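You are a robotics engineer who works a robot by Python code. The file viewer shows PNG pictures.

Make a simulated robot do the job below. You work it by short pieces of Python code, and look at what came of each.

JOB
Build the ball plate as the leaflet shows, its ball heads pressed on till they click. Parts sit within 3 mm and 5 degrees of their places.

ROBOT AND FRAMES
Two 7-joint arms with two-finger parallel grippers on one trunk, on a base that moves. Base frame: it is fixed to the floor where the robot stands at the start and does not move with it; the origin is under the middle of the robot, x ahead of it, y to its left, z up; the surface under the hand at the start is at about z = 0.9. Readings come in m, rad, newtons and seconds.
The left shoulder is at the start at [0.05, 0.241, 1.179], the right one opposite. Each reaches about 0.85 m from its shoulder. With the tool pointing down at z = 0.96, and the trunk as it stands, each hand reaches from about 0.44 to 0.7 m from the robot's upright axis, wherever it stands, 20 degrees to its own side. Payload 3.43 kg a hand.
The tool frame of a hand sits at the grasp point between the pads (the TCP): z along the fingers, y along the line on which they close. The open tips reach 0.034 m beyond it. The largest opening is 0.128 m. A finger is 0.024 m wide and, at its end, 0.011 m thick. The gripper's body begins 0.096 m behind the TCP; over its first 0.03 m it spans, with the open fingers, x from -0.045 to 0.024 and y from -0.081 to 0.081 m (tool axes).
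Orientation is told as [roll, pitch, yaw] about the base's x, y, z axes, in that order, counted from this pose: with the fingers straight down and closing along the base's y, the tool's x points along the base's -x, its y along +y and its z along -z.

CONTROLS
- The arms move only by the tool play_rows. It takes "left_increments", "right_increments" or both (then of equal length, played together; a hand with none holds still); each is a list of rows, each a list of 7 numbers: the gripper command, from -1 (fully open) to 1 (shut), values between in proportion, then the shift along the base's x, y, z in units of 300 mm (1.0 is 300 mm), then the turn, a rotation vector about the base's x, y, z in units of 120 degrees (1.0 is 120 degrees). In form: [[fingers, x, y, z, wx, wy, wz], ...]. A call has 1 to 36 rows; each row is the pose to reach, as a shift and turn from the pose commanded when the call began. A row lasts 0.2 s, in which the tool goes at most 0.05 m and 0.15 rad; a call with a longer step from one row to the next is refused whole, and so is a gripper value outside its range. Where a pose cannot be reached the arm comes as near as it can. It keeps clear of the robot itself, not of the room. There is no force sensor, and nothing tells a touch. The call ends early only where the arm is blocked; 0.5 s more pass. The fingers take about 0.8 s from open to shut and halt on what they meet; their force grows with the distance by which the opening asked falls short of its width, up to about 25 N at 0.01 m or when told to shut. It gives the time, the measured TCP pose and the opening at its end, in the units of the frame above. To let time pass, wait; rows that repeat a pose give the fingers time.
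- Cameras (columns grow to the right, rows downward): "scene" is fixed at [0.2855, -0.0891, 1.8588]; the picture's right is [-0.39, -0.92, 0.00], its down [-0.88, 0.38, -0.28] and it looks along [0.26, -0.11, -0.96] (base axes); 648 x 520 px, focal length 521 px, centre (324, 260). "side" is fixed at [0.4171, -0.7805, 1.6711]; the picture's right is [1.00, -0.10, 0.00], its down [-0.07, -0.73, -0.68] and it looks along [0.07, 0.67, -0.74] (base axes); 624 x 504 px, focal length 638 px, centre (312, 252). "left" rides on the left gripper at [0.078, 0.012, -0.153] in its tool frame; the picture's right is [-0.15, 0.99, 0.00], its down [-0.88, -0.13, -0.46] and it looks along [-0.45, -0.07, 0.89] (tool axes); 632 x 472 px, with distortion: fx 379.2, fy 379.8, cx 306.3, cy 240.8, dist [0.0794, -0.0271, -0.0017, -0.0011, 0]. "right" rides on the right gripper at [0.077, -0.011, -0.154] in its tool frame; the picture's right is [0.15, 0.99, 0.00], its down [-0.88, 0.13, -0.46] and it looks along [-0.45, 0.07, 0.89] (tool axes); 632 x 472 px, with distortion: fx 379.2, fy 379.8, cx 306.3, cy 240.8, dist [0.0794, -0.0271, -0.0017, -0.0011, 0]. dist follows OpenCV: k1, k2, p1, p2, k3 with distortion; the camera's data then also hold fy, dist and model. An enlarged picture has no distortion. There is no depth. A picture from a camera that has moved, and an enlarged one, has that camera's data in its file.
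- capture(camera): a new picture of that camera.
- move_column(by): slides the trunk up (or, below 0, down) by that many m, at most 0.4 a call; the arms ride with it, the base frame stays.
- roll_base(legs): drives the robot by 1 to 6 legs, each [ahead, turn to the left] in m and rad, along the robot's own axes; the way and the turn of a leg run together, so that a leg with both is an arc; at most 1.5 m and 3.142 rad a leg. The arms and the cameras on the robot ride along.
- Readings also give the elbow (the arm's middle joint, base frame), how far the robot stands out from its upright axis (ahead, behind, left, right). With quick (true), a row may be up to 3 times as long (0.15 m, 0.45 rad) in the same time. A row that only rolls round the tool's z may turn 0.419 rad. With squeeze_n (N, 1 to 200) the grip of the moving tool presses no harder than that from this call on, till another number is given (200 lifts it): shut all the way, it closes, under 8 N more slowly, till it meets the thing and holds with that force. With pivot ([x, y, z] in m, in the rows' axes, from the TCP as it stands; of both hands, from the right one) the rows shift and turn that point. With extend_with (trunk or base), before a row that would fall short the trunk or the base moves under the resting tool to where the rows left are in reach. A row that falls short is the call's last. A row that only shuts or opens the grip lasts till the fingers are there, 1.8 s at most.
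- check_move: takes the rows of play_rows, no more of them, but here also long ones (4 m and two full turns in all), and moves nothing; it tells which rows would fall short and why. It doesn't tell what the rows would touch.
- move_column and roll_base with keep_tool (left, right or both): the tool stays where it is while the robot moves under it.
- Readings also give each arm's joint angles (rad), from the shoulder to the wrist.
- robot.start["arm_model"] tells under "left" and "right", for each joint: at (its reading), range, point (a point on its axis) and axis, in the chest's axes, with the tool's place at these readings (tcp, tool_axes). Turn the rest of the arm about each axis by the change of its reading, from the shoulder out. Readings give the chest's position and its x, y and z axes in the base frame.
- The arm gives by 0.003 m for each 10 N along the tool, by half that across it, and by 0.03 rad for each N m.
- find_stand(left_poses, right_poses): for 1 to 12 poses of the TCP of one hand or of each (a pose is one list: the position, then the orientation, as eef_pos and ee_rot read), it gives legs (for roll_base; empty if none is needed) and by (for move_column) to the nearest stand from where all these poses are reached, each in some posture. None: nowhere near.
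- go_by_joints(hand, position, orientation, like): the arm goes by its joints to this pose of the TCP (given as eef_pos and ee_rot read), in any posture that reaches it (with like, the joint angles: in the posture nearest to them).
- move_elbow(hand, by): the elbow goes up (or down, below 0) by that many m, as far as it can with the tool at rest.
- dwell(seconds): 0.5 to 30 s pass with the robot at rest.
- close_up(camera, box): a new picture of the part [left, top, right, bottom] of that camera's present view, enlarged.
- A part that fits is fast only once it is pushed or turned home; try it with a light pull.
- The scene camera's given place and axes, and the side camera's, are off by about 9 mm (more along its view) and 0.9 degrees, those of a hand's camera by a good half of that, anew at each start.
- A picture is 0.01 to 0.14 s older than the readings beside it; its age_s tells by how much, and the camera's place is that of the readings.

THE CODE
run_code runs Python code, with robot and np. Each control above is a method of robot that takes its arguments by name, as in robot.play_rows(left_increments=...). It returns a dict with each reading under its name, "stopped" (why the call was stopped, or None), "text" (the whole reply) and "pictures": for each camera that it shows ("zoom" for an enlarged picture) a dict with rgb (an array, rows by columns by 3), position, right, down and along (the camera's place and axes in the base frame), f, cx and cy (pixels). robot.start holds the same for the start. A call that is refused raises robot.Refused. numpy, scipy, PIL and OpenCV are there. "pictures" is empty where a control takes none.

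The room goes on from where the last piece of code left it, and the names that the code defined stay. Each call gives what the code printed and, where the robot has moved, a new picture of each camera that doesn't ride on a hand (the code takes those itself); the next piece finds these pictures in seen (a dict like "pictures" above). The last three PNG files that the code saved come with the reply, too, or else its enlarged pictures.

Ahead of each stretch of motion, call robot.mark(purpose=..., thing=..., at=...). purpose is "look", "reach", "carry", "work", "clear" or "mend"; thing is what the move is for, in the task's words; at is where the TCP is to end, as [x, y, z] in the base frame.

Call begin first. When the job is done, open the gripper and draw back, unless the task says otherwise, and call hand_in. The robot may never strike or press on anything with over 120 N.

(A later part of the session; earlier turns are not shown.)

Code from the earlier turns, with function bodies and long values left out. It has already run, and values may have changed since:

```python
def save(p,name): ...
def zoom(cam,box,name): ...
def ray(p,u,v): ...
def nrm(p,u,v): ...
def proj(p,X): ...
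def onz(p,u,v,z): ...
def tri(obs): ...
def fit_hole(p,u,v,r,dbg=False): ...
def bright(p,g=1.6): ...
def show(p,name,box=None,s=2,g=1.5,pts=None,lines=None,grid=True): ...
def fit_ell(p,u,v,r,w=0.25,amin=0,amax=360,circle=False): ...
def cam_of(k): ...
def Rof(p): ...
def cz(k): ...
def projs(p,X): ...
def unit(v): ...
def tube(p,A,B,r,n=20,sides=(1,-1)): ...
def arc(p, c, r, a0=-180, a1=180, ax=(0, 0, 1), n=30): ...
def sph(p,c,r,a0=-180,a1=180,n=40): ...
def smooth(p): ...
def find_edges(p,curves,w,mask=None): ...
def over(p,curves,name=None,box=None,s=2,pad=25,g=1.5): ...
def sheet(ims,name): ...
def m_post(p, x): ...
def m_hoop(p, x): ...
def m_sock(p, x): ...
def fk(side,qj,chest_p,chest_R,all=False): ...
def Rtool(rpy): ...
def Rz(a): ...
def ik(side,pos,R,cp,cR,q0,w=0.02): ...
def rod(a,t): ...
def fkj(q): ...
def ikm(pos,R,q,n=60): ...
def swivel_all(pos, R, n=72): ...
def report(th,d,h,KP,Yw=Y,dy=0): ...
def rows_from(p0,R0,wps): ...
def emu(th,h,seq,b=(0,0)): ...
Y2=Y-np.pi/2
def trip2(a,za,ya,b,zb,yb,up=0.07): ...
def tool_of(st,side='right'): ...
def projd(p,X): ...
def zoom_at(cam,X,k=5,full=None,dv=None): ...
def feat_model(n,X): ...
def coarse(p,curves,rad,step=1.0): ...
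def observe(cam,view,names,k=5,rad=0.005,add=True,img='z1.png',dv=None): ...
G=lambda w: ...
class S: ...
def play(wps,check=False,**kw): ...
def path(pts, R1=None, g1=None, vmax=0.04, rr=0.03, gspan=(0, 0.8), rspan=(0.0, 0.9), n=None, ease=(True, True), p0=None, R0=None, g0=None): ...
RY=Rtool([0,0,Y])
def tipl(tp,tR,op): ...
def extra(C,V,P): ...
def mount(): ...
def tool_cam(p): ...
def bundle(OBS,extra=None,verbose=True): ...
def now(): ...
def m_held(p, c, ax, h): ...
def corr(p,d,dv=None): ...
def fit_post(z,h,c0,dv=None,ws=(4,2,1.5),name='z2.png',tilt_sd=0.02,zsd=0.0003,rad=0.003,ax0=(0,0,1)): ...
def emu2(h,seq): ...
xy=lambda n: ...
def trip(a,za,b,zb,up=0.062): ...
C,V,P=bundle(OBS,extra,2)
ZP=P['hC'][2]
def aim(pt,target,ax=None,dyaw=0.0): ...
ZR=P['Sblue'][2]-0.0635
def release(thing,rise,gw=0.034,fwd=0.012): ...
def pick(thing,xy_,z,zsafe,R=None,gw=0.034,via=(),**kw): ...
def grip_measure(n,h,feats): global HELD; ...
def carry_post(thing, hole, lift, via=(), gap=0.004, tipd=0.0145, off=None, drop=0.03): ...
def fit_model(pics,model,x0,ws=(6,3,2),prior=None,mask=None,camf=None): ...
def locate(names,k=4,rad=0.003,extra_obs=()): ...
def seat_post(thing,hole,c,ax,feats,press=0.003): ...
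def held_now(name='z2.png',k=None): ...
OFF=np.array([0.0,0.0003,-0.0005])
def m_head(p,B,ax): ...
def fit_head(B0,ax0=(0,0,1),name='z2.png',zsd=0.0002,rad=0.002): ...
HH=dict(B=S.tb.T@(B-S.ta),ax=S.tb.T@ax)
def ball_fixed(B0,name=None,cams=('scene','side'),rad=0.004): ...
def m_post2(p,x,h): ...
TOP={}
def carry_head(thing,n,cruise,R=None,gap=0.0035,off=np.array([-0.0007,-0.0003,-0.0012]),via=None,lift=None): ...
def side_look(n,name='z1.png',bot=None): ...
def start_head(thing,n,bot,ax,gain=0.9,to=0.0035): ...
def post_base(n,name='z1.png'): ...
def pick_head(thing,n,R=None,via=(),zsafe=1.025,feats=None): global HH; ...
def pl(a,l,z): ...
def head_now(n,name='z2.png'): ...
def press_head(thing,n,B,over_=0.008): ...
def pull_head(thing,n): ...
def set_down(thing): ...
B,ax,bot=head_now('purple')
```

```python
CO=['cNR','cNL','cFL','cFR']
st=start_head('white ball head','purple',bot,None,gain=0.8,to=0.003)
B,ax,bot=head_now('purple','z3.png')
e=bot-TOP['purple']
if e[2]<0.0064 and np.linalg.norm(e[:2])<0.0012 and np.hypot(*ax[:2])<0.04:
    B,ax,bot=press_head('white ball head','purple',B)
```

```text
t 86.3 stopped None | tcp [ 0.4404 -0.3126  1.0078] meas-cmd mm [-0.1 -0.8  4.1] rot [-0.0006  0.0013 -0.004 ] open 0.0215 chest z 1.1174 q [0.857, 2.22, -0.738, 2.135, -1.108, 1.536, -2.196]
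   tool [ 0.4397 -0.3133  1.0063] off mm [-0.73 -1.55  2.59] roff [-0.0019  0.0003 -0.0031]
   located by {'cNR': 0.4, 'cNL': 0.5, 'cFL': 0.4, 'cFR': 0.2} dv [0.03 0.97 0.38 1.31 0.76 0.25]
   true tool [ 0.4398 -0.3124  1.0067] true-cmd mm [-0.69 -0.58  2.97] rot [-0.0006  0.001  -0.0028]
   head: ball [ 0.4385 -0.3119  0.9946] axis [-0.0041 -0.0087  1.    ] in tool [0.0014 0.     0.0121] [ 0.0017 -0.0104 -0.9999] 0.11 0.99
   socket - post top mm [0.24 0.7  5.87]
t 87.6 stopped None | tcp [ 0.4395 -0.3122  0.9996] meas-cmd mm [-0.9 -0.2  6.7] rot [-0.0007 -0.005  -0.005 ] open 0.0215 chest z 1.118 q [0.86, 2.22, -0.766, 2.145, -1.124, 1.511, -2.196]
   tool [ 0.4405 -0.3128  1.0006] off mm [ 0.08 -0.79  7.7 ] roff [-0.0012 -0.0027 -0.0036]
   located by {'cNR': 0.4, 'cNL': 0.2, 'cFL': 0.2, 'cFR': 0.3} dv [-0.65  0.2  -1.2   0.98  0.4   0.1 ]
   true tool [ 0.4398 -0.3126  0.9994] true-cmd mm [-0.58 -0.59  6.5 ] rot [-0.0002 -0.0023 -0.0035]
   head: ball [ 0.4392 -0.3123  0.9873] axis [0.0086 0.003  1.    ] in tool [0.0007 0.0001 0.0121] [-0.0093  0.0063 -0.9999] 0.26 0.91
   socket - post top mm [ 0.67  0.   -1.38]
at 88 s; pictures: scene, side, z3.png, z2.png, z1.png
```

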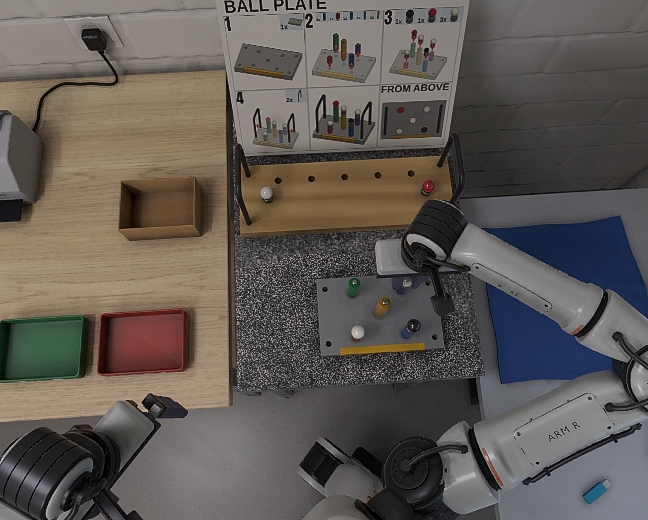

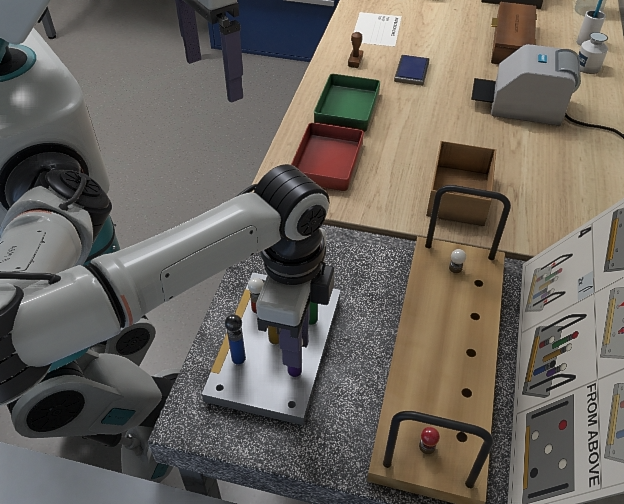

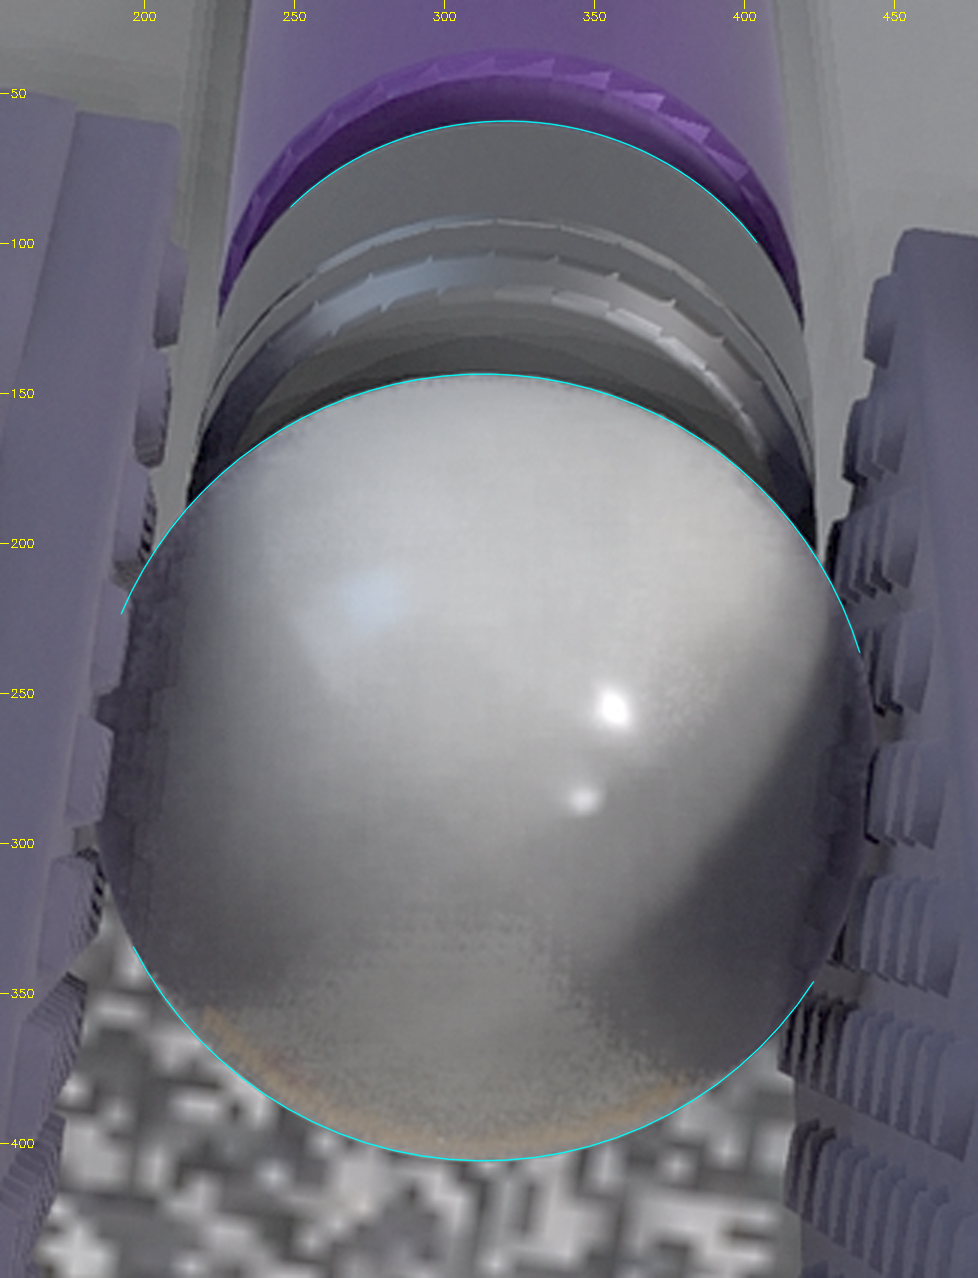

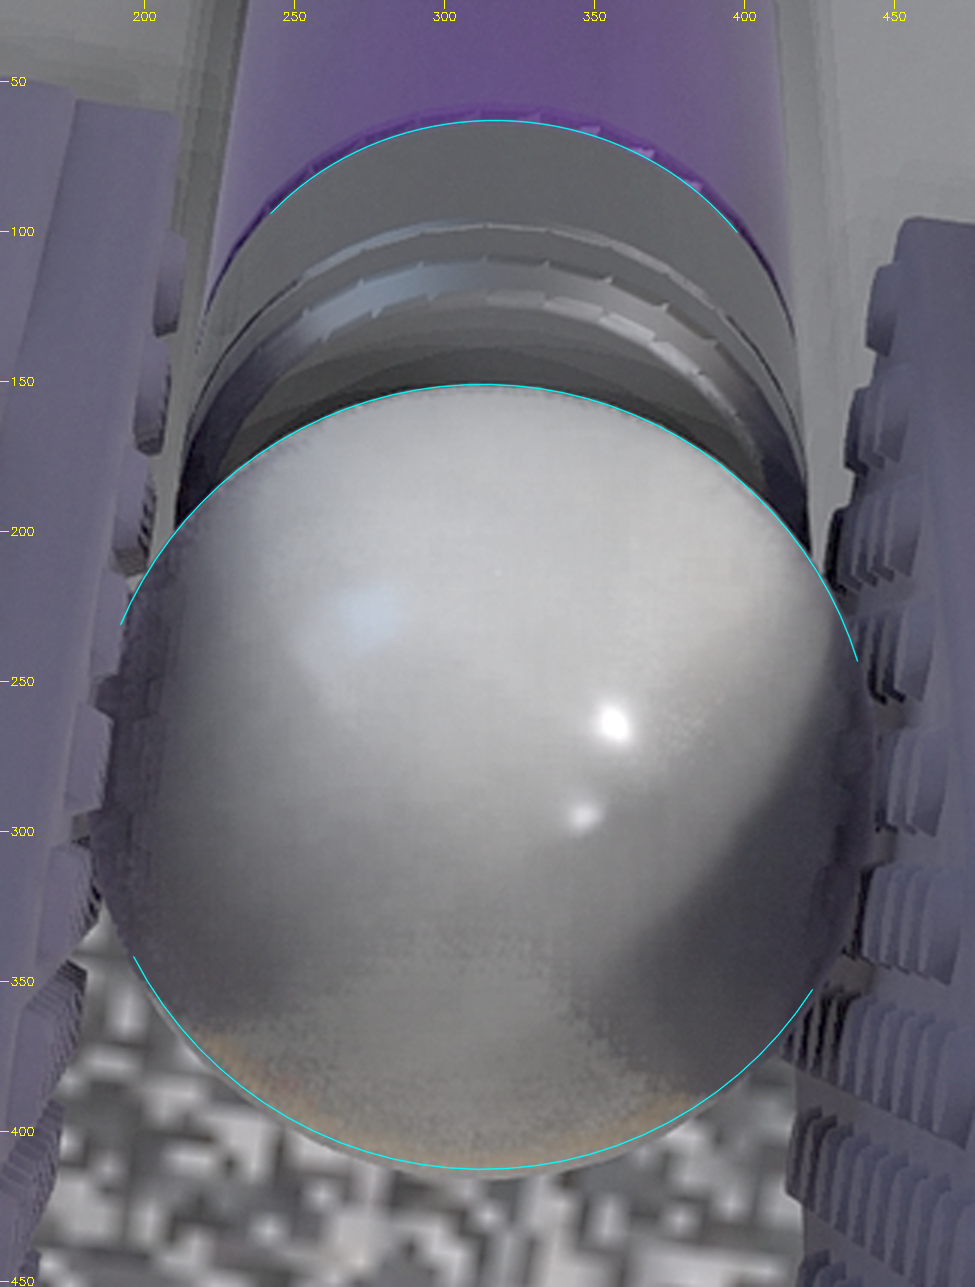

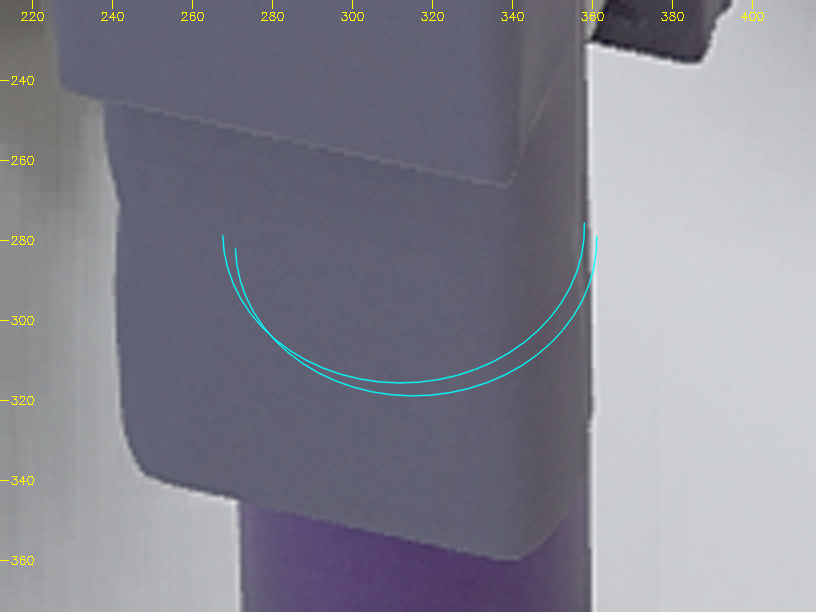

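```python
B,ax,bot=pull_head('white ball head','purple')
```

```text
t 88.5 stopped None | tcp [ 0.4406 -0.3122  1.0031] meas-cmd mm [ 0.2 -0.2 -0.6] rot [ 0.001   0.0028 -0.002 ] open 0.0213 chest z 1.118 q [0.859, 2.22, -0.747, 2.14, -1.112, 1.531, -2.196]
   tool [ 0.4401 -0.3118  1.0042] off mm [-0.36  0.11  0.5 ] roff [-0.0001  0.0024 -0.0004]
   located by {'cNR': 0.3, 'cNL': 0.3, 'cFL': 0.4, 'cFR': 0.2} dv [-0.49 -0.44 -0.26  0.77  0.42 -1.15]
   true tool [ 0.4396 -0.3123  1.0039] true-cmd mm [-0.85 -0.33  0.24] rot [ 0.0006  0.0028 -0.0015]
   head: ball [ 0.4389 -0.312   0.9918] axis [0.0081 0.0046 1.    ] in tool [0.0007 0.0001 0.0121] [-0.0032  0.0068 -1.    ] 0.26 0.89
   socket - post top mm [0.37 0.23 3.1 ]
at 89 s; pictures: scene, side, z2.png, z1.png
```

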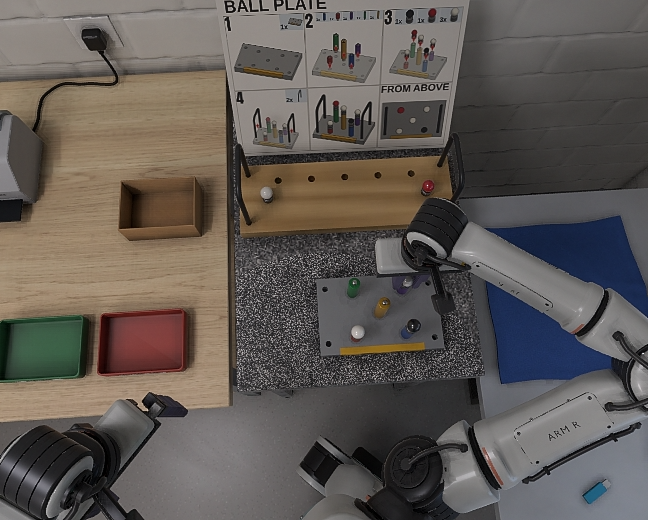

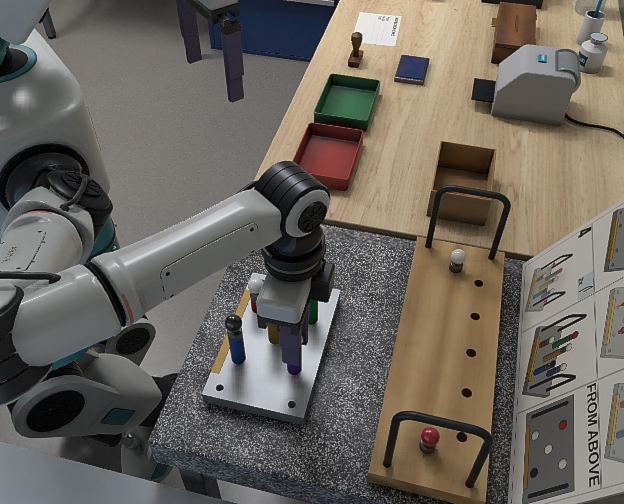

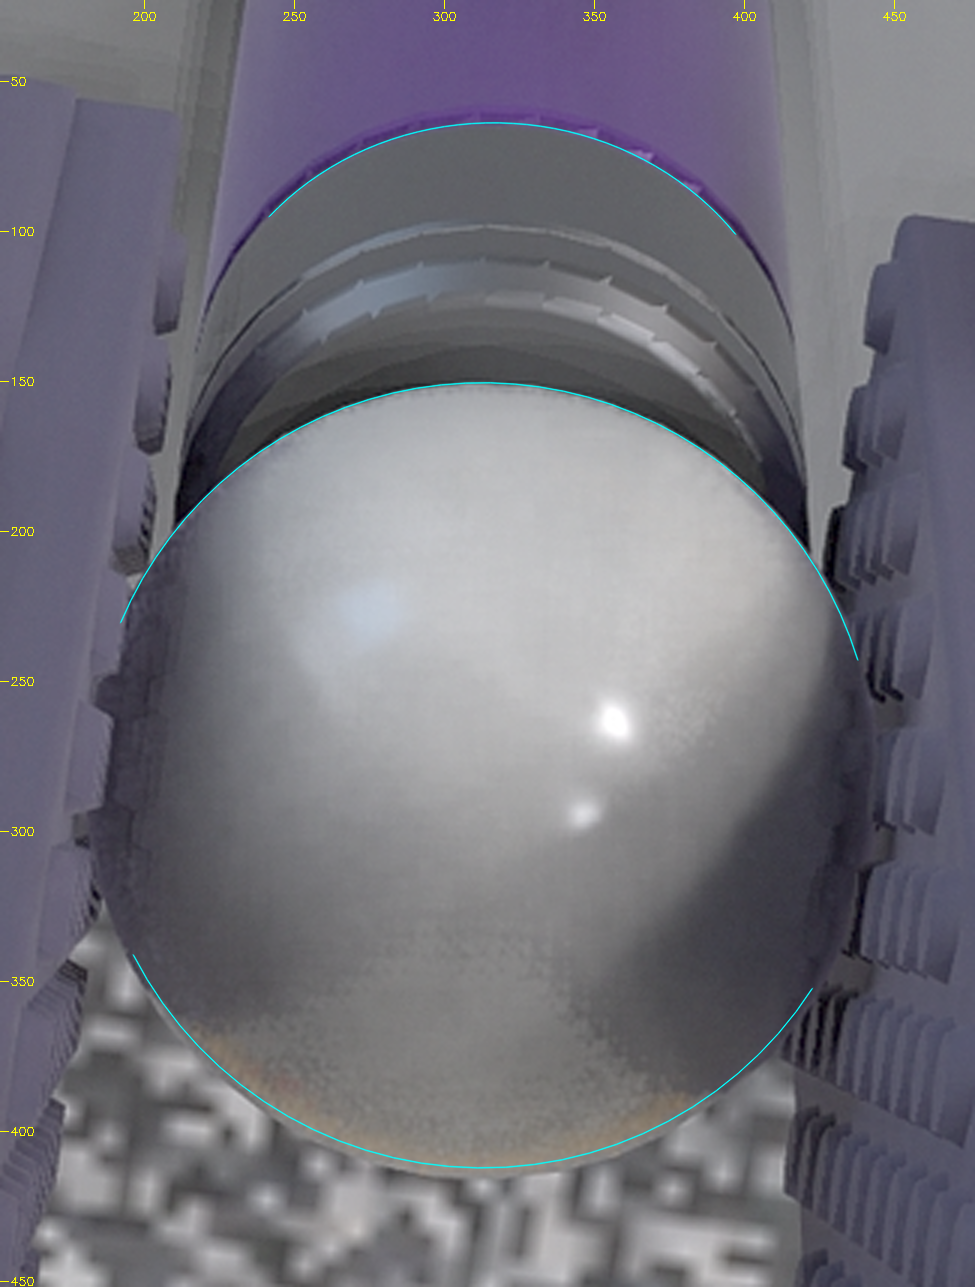

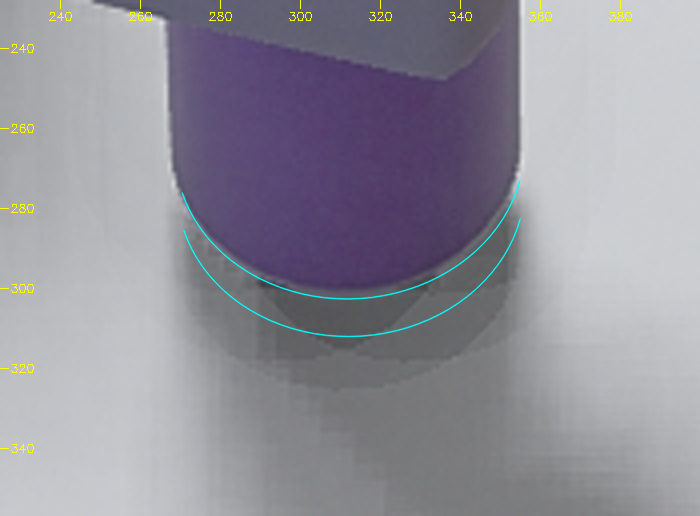

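```python
set_down('white ball head')
st=release('white ball head',0.048,gw=0.035,fwd=0.025)
RY2=Rtool([0,0,Y2])
def pick(thing,xy_,z,zsafe,R=None,gw=0.034,via=(),rspan=(0,0.7),**kw):
    tgt=np.r_[xy_,z]; cm=tgt-OFF; R=RY if R is None else R
    w=path([*via,np.r_[cm[:2],zsafe],cm],R,G(gw),vmax=0.045,rr=[0.04]*len(via)+[0.03],rspan=rspan,gspan=(0,0.4))
    w=w+[(1.0,cm,R)]
    t=play(w,check=True)
    if 'every' not in t: print(t); return
    robot.mark(purpose='reach',thing=thing,at=tgt.tolist())
    return play(w,**kw)
def pick_head(thing,n,R=None,via=(),zsafe=1.025,feats=None,zg=0.040,rspan=(0,0.7)):
    global HH
    st=pick(thing,P['B'+n][:2],ZR+zg,zsafe,R=R,gw=0.035,via=via,rspan=rspan)
    if st is None: return
    now(); locate(feats)
    B,ax=fit_head(P['B'+n],zsd=0.0001,rad=0.003); print('   moved',(B-P['B'+n])*1000)
    HH=dict(B=S.tb.T@(B-S.ta),ax=S.tb.T@ax); return st
st=pick_head('white ball head','w1',R=RY2,zsafe=1.035,feats=['Brd'],zg=0.044,rspan=(0,0.82))
save(S.full,'r.png')
```

```text
t 89.2 stopped None | tcp [ 0.4408 -0.3114  0.9994] meas-cmd mm [0.4 0.6 1.7] rot [ 0.0003  0.0009 -0.002 ] open 0.0213 chest z 1.1182 q [0.86, 2.218, -0.763, 2.147, -1.122, 1.517, -2.196]
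t 90.7 stopped None | tcp [ 0.4628 -0.3189  1.0458] meas-cmd mm [-1.2  1.4  0.1] rot [ 0.0003  0.0009 -0.001 ] open 0.0354 chest z 1.1181 q [0.789, 2.168, -0.583, 1.981, -1.075, 1.663, -2.234]
t 95.8 stopped None | tcp [ 0.7011 -0.1523  0.9704] meas-cmd mm [-0.4 -0.   1. ] rot [0.0007 0.0019 0.0008] open 0.0215 chest z 1.1181 q [-0.855, 2.407, 0.398, 1.058, -0.796, 1.353, -0.792]
   tool [ 0.7027 -0.153   0.9694] off mm [ 1.17 -0.75  0.01] roff [0.0013 0.001  0.0009]
   located by {} dv [0. 0. 0. 0. 0. 0.]
   true tool [ 0.7027 -0.153   0.9694] true-cmd mm [ 1.17 -0.75  0.01] rot [0.0013 0.001  0.0009]
   head: ball [ 0.7023 -0.1543  0.9529] axis [ 0.0135 -0.005   0.9999] in tool [-0.0014  0.      0.0165] [ 0.0007  0.0131 -0.9999] 0.19 0.98
   moved [ 0.7216 -2.3167  0.1062]
at 96 s; pictures: scene, side, z2.png, r.png
```

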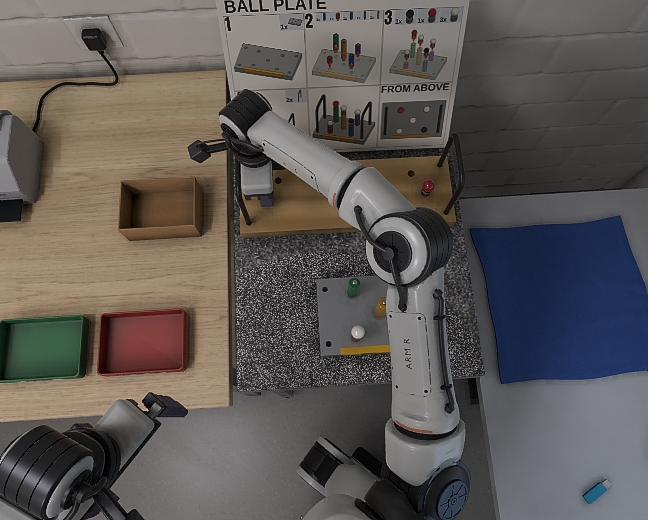

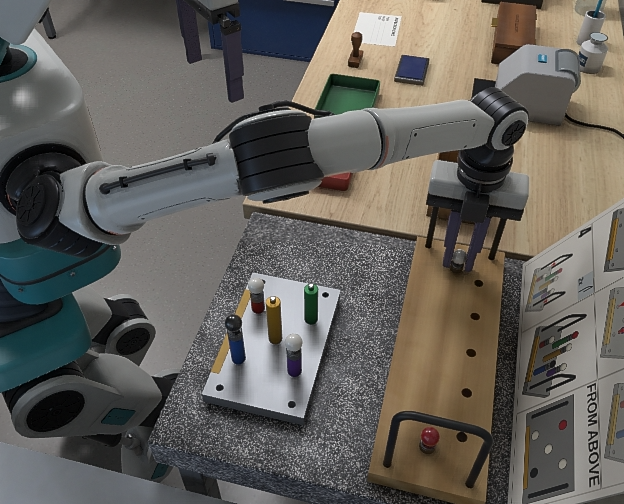

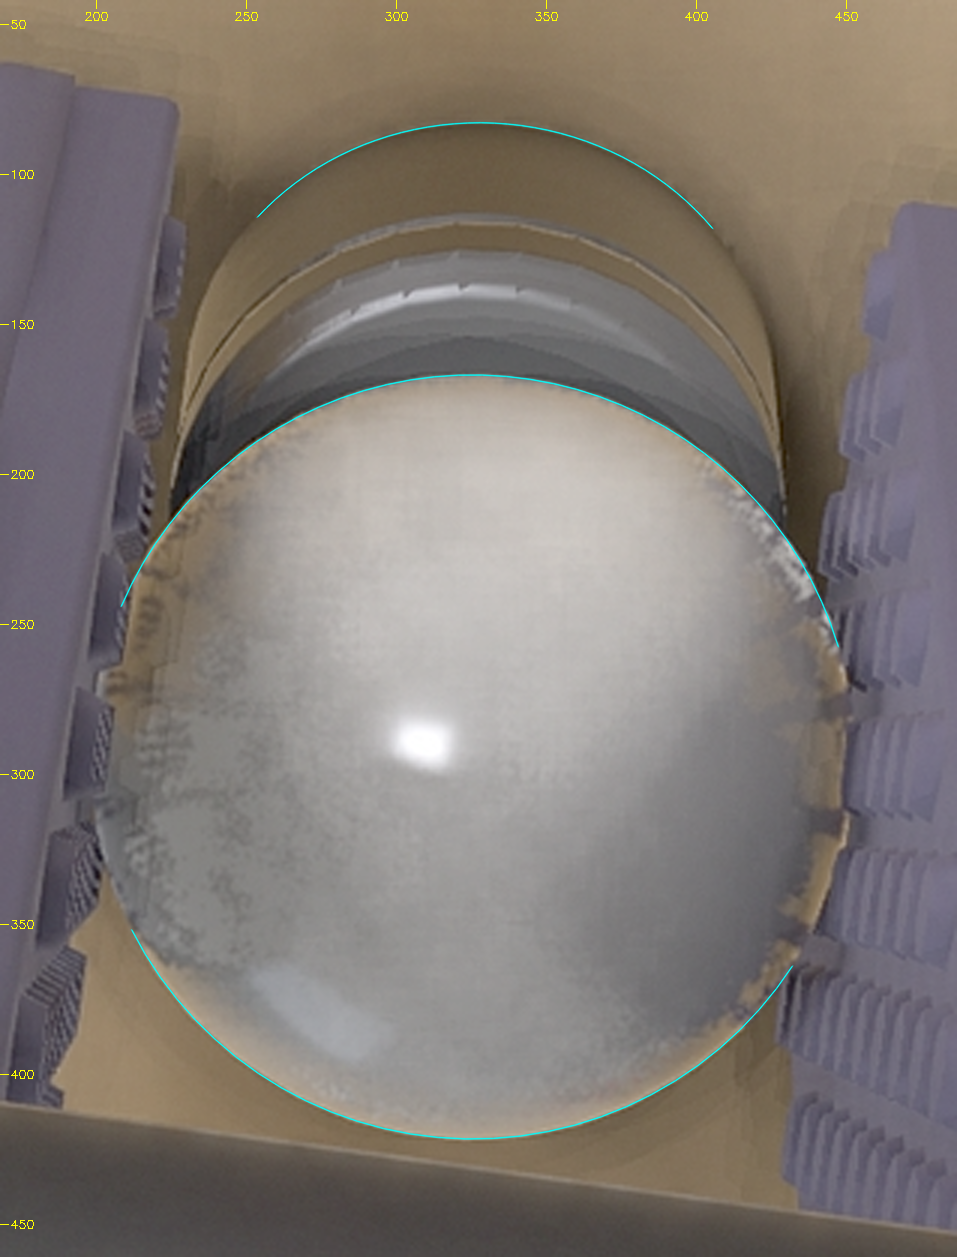

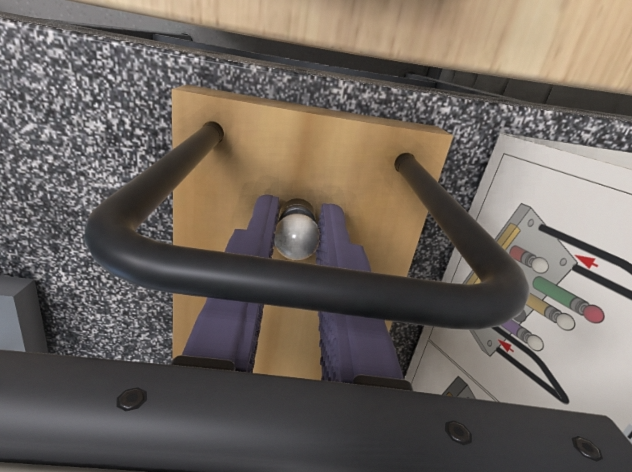

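```python
st=carry_head('white ball head','yellow',1.06,off=np.array([-0.0007,0.0,-0.0006]))
CO=['cNR','cNL','cFL','cFR']
now(); locate(CO)
B,ax=fit_head(S.ta+S.tb@HH['B'],S.tb@HH['ax'],zsd=0.003)
B,ax,bot=head_now('yellow'); save(S.full,'r.png')
q=corr(zoom_at('side',TOP['yellow']+[0,0,0.02],6),C['side']); over(q,arc(q,TOP['yellow'],0.01,-90,90)+arc(q,bot,0.01,-90,90)+sph(q,B,0.0115),'z1.png',s=4,g=1.5,pad=30)
```

```text
t 98.8 stopped None | tcp [ 0.4149 -0.2553  1.062 ] meas-cmd mm [-1.2  0.3 -0.3] rot [0.0007 0.0019 0.0008] open 0.0215 chest z 1.1166 q [0.794, 2.147, -0.391, 2.178, -0.967, 1.71, -0.394]
   tool [ 0.4173 -0.2571  1.0624] off mm [ 1.19 -1.5   0.11] roff [0.     0.0005 0.0018]
   located by {'cNL': 0.0, 'cFL': 0.1} dv [-1.5   1.16 -0.23  0.38  0.54  0.34]
   true tool [ 0.4158 -0.256   1.0622] true-cmd mm [-0.31 -0.35 -0.12] rot [0.0004 0.0011 0.0021]
   head: ball [ 0.4153 -0.2574  1.0457] axis [ 0.0159 -0.0054  0.9999] in tool [-0.0015  0.      0.0165] [ 0.0002  0.0157 -0.9999] 0.16 0.99
   tool [ 0.4173 -0.2571  1.0624] off mm [ 1.19 -1.5   0.11] roff [0.     0.0005 0.0018]
   located by {'cNL': 0.0, 'cFL': 0.1} dv [-1.5   1.16 -0.23  0.37  0.54  0.33]
   true tool [ 0.4158 -0.256   1.0622] true-cmd mm [-0.31 -0.35 -0.12] rot [0.0004 0.0011 0.0021]
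   head: ball [ 0.4153 -0.2574  1.0457] axis [ 0.0158 -0.0054  0.9999] in tool [-0.0015  0.      0.0165] [ 0.0002  0.0155 -0.9999] 0.17 0.99
   socket - post top mm [ 0.27 -0.39 11.98]
at 99 s; pictures: scene, side, z2.png, r.png, z1.png
```

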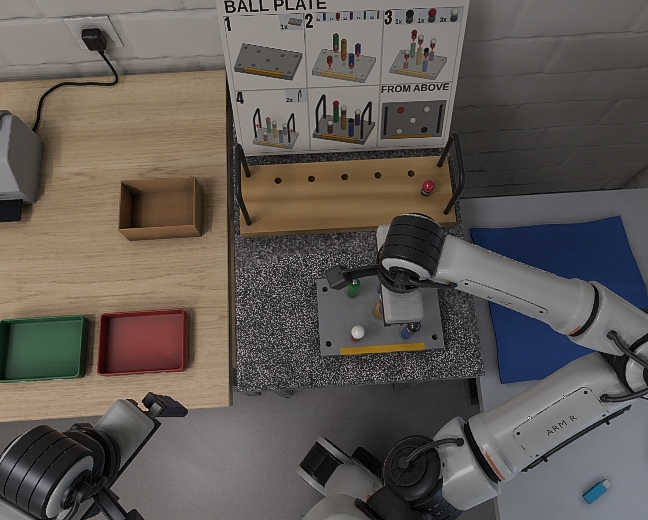

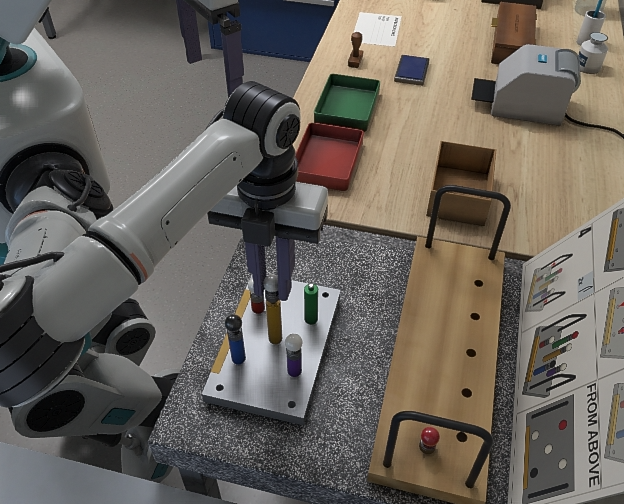

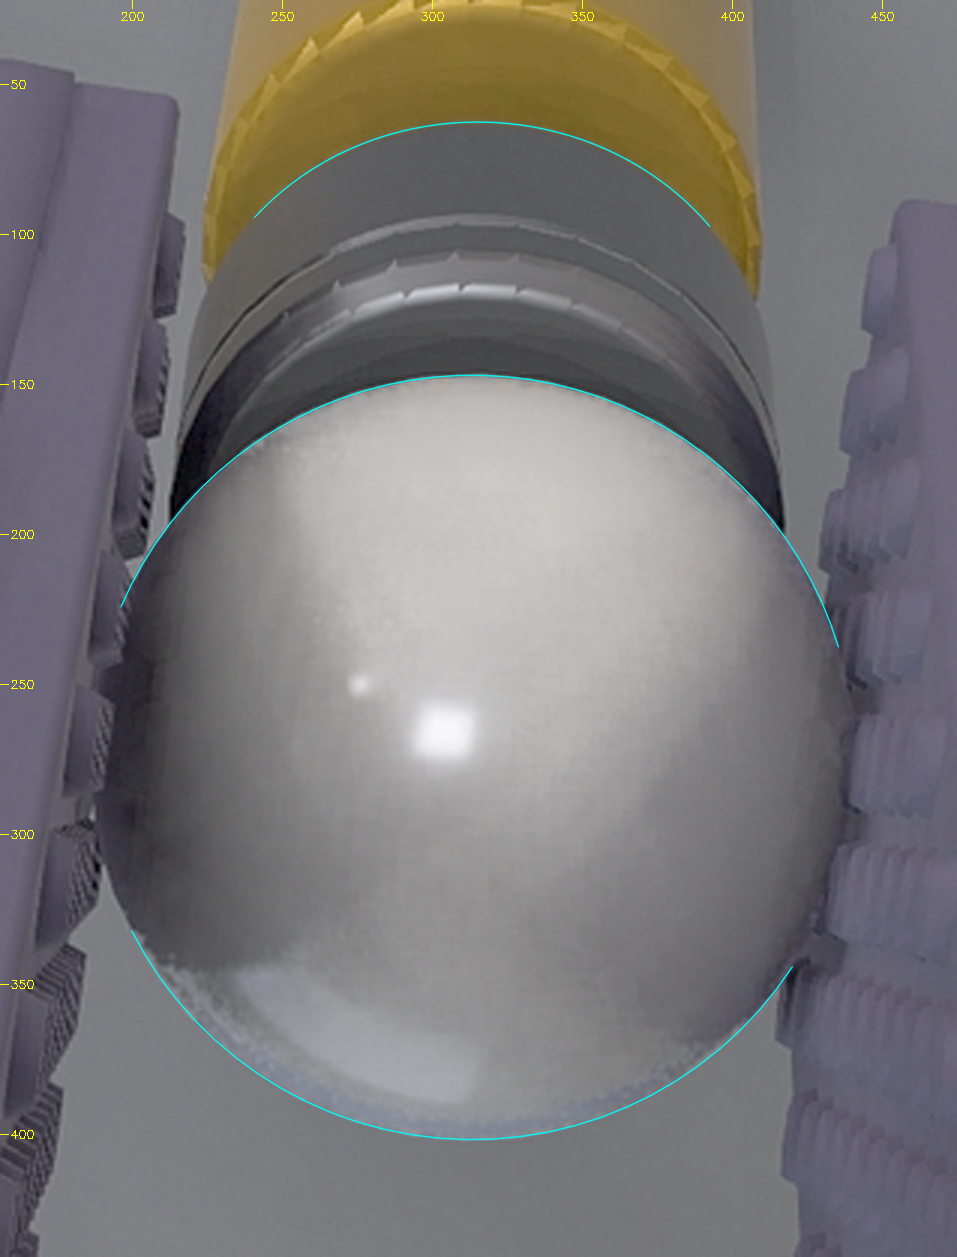

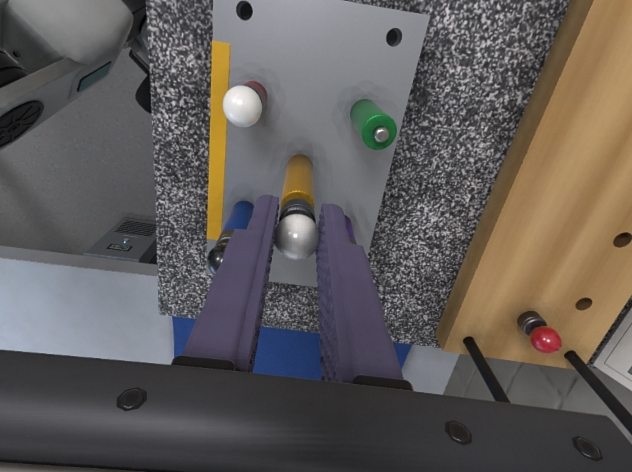

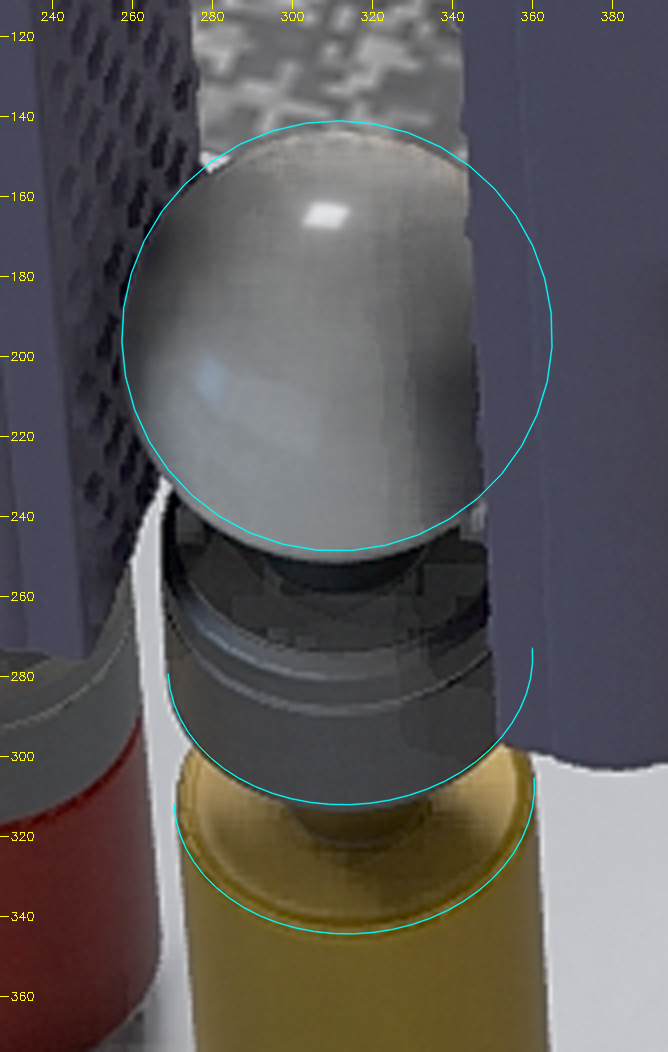

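```python
CO=['cNL','cFL','Bred','Brd']
B,ax,bot=head_now('yellow')
z=zoom_at('right',TOP['yellow'],4,S.full,S.dv); q=corr(z,C['right'],S.dv)
over(q,arc(q,TOP['yellow']-[0,0,0.0008],0.00995,-90,90)+arc(q,np.r_[TOP['yellow'][:2],ZP+0.0007],0.00995,-80,80)+arc(q,bot+[0,0,.0005],0.01,-70,70),'z3.png',s=3,pad=30)
q=corr(zoom_at('side',TOP['yellow']+[0,0,0.02],6),C['side']); over(q,arc(q,TOP['yellow'],0.01,-90,90)+arc(q,bot,0.01,-90,90)+sph(q,B,0.0115),'z1.png',s=4,g=1.5,pad=30)
```

```text
tool [ 0.4173 -0.2571  1.0624] off mm [ 1.19 -1.5   0.11] roff [0.     0.0005 0.0018]
   located by {'cNL': 1.1, 'cFL': 0.4, 'Bred': 0.9} dv [-1.86  1.16 -0.09  0.37 -1.59  0.16]
   true tool [ 0.4154 -0.256   1.0623] true-cmd mm [-0.67 -0.34  0.02] rot [ 0.0004 -0.0011  0.002 ]
   head: ball [ 0.415  -0.2574  1.0458] axis [ 0.0136 -0.0051  0.9999] in tool [-0.0015  0.      0.0165] [ 0.0004  0.0154 -0.9999] 0.17 0.95
   socket - post top mm [-0.   -0.4  12.09]
at 99 s; pictures: z2.png, z3.png, z1.png
```

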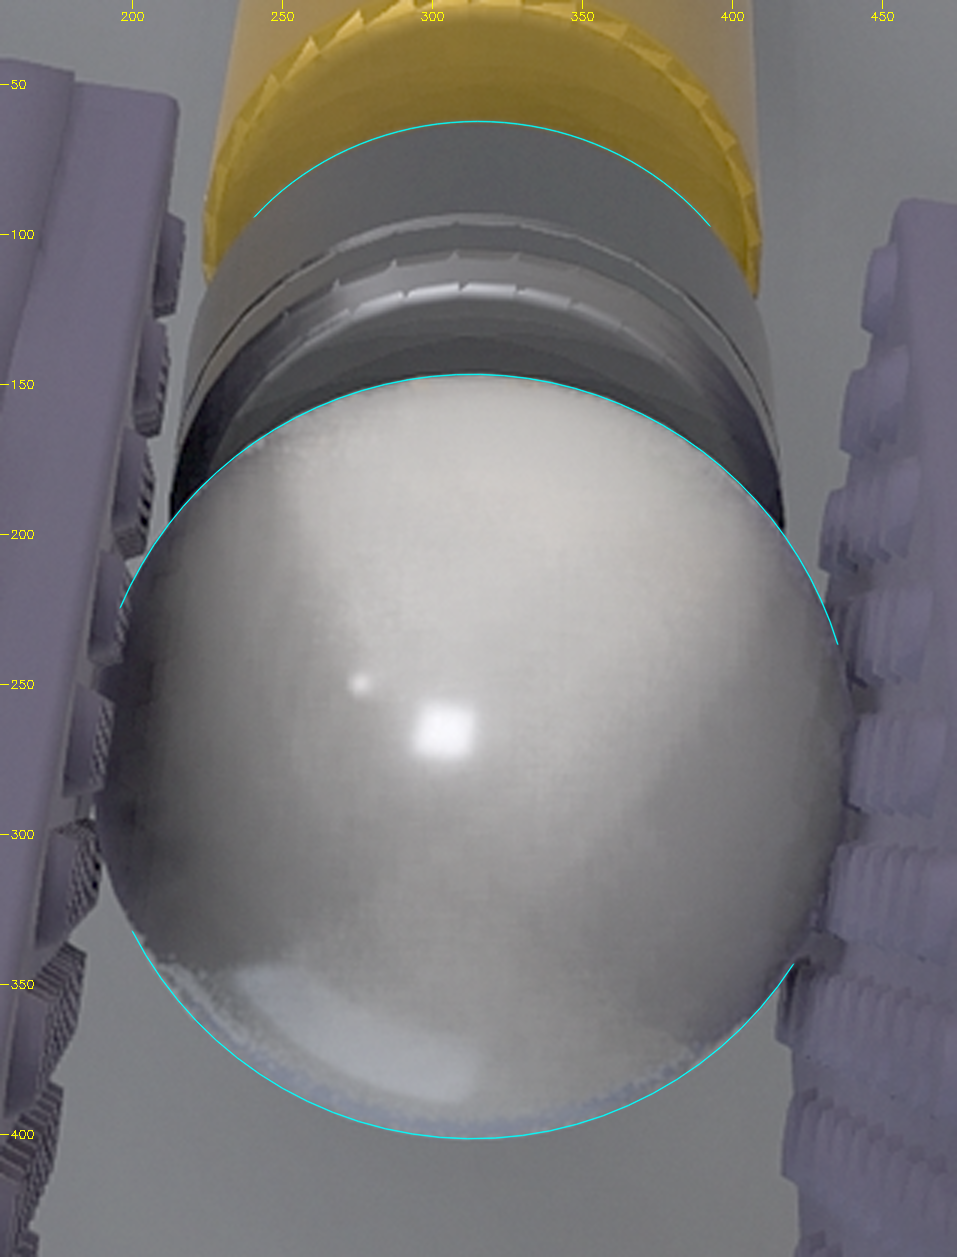

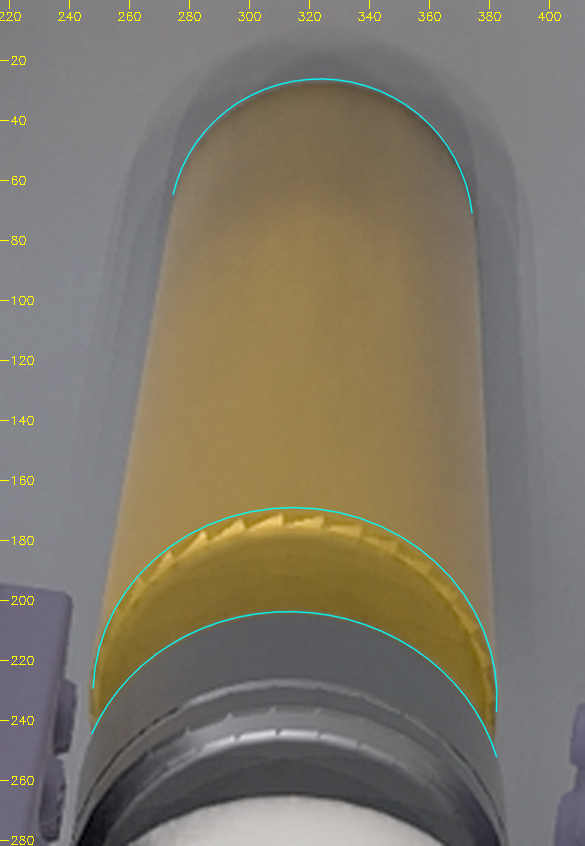

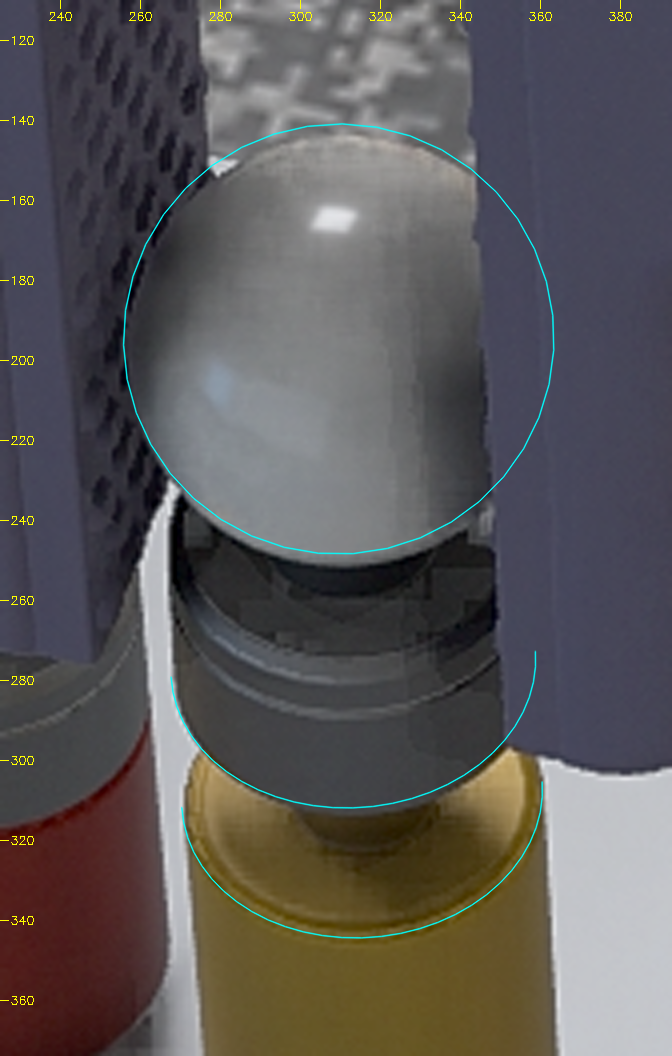

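```python
st=start_head('white ball head','yellow',bot+[0.0001,-0.0002,-0.0003],None,gain=0.8,to=0.003)
B,ax,bot=head_now('yellow','z3.png')
e=bot-TOP['yellow']
if e[2]<0.0068 and np.linalg.norm(e[:2])<0.0013 and np.hypot(*ax[:2])<0.04:
    B,ax,bot=press_head('white ball head','yellow',B,0.0085)
else: side_look('yellow',bot=bot)
```

```text
t 99.8 stopped None | tcp [ 0.4158 -0.256   1.0554] meas-cmd mm [-0.2 -0.8  1.9] rot [0.     0.     0.0008] open 0.0215 chest z 1.1168 q [0.801, 2.145, -0.415, 2.194, -0.981, 1.691, -0.391]
   tool [ 0.4167 -0.2561  1.0553] off mm [ 0.7  -0.94  1.86] roff [ 0.0002 -0.0013  0.0011]
   located by {'cNL': 1.1, 'cFL': 0.5, 'Bred': 1.1} dv [-1.12  0.95  0.45  0.24 -2.56  0.39]
   true tool [ 0.4156 -0.2552  1.0558] true-cmd mm [-0.42  0.01  2.3 ] rot [ 0.0004 -0.0039  0.0015]
   head: ball [ 0.4152 -0.2565  1.0393] axis [ 0.0125 -0.0018  0.9999] in tool [-0.0015  0.      0.0165] [ 0.0041  0.0159 -0.9999] 0.13 0.98
   socket - post top mm [0.25 0.35 5.6 ]
t 101.2 stopped None | tcp [ 0.4154 -0.254   1.0483] meas-cmd mm [-0.4  1.3  6.6] rot [ 0.0012 -0.0057 -0.0012] open 0.0214 chest z 1.1179 q [0.813, 2.145, -0.445, 2.211, -0.997, 1.67, -0.389]
   tool [ 0.4161 -0.2561  1.0483] off mm [ 0.37 -0.76  6.6 ] roff [ 0.0018 -0.0043  0.0007]
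   located by {'cNL': 0.7, 'cFL': 0.9, 'Bred': 0.9, 'Brd': 0.2} dv [-1.11  0.92  0.33 -0.09 -4.18 -1.12]
   true tool [ 0.415  -0.2551  1.0486] true-cmd mm [-0.74  0.16  6.92] rot [ 0.0018 -0.0085 -0.0004]
   head: ball [ 0.4144 -0.2574  1.0322] axis [-0.0033 -0.0018  1.    ] in tool [-0.0024  0.0001  0.0164] [ 0.0017  0.0049 -1.    ] 0.33 0.92
   socket - post top mm [-0.06 -0.56 -1.51]
at 101 s; pictures: scene, side, z3.png, z2.png, z1.png
```

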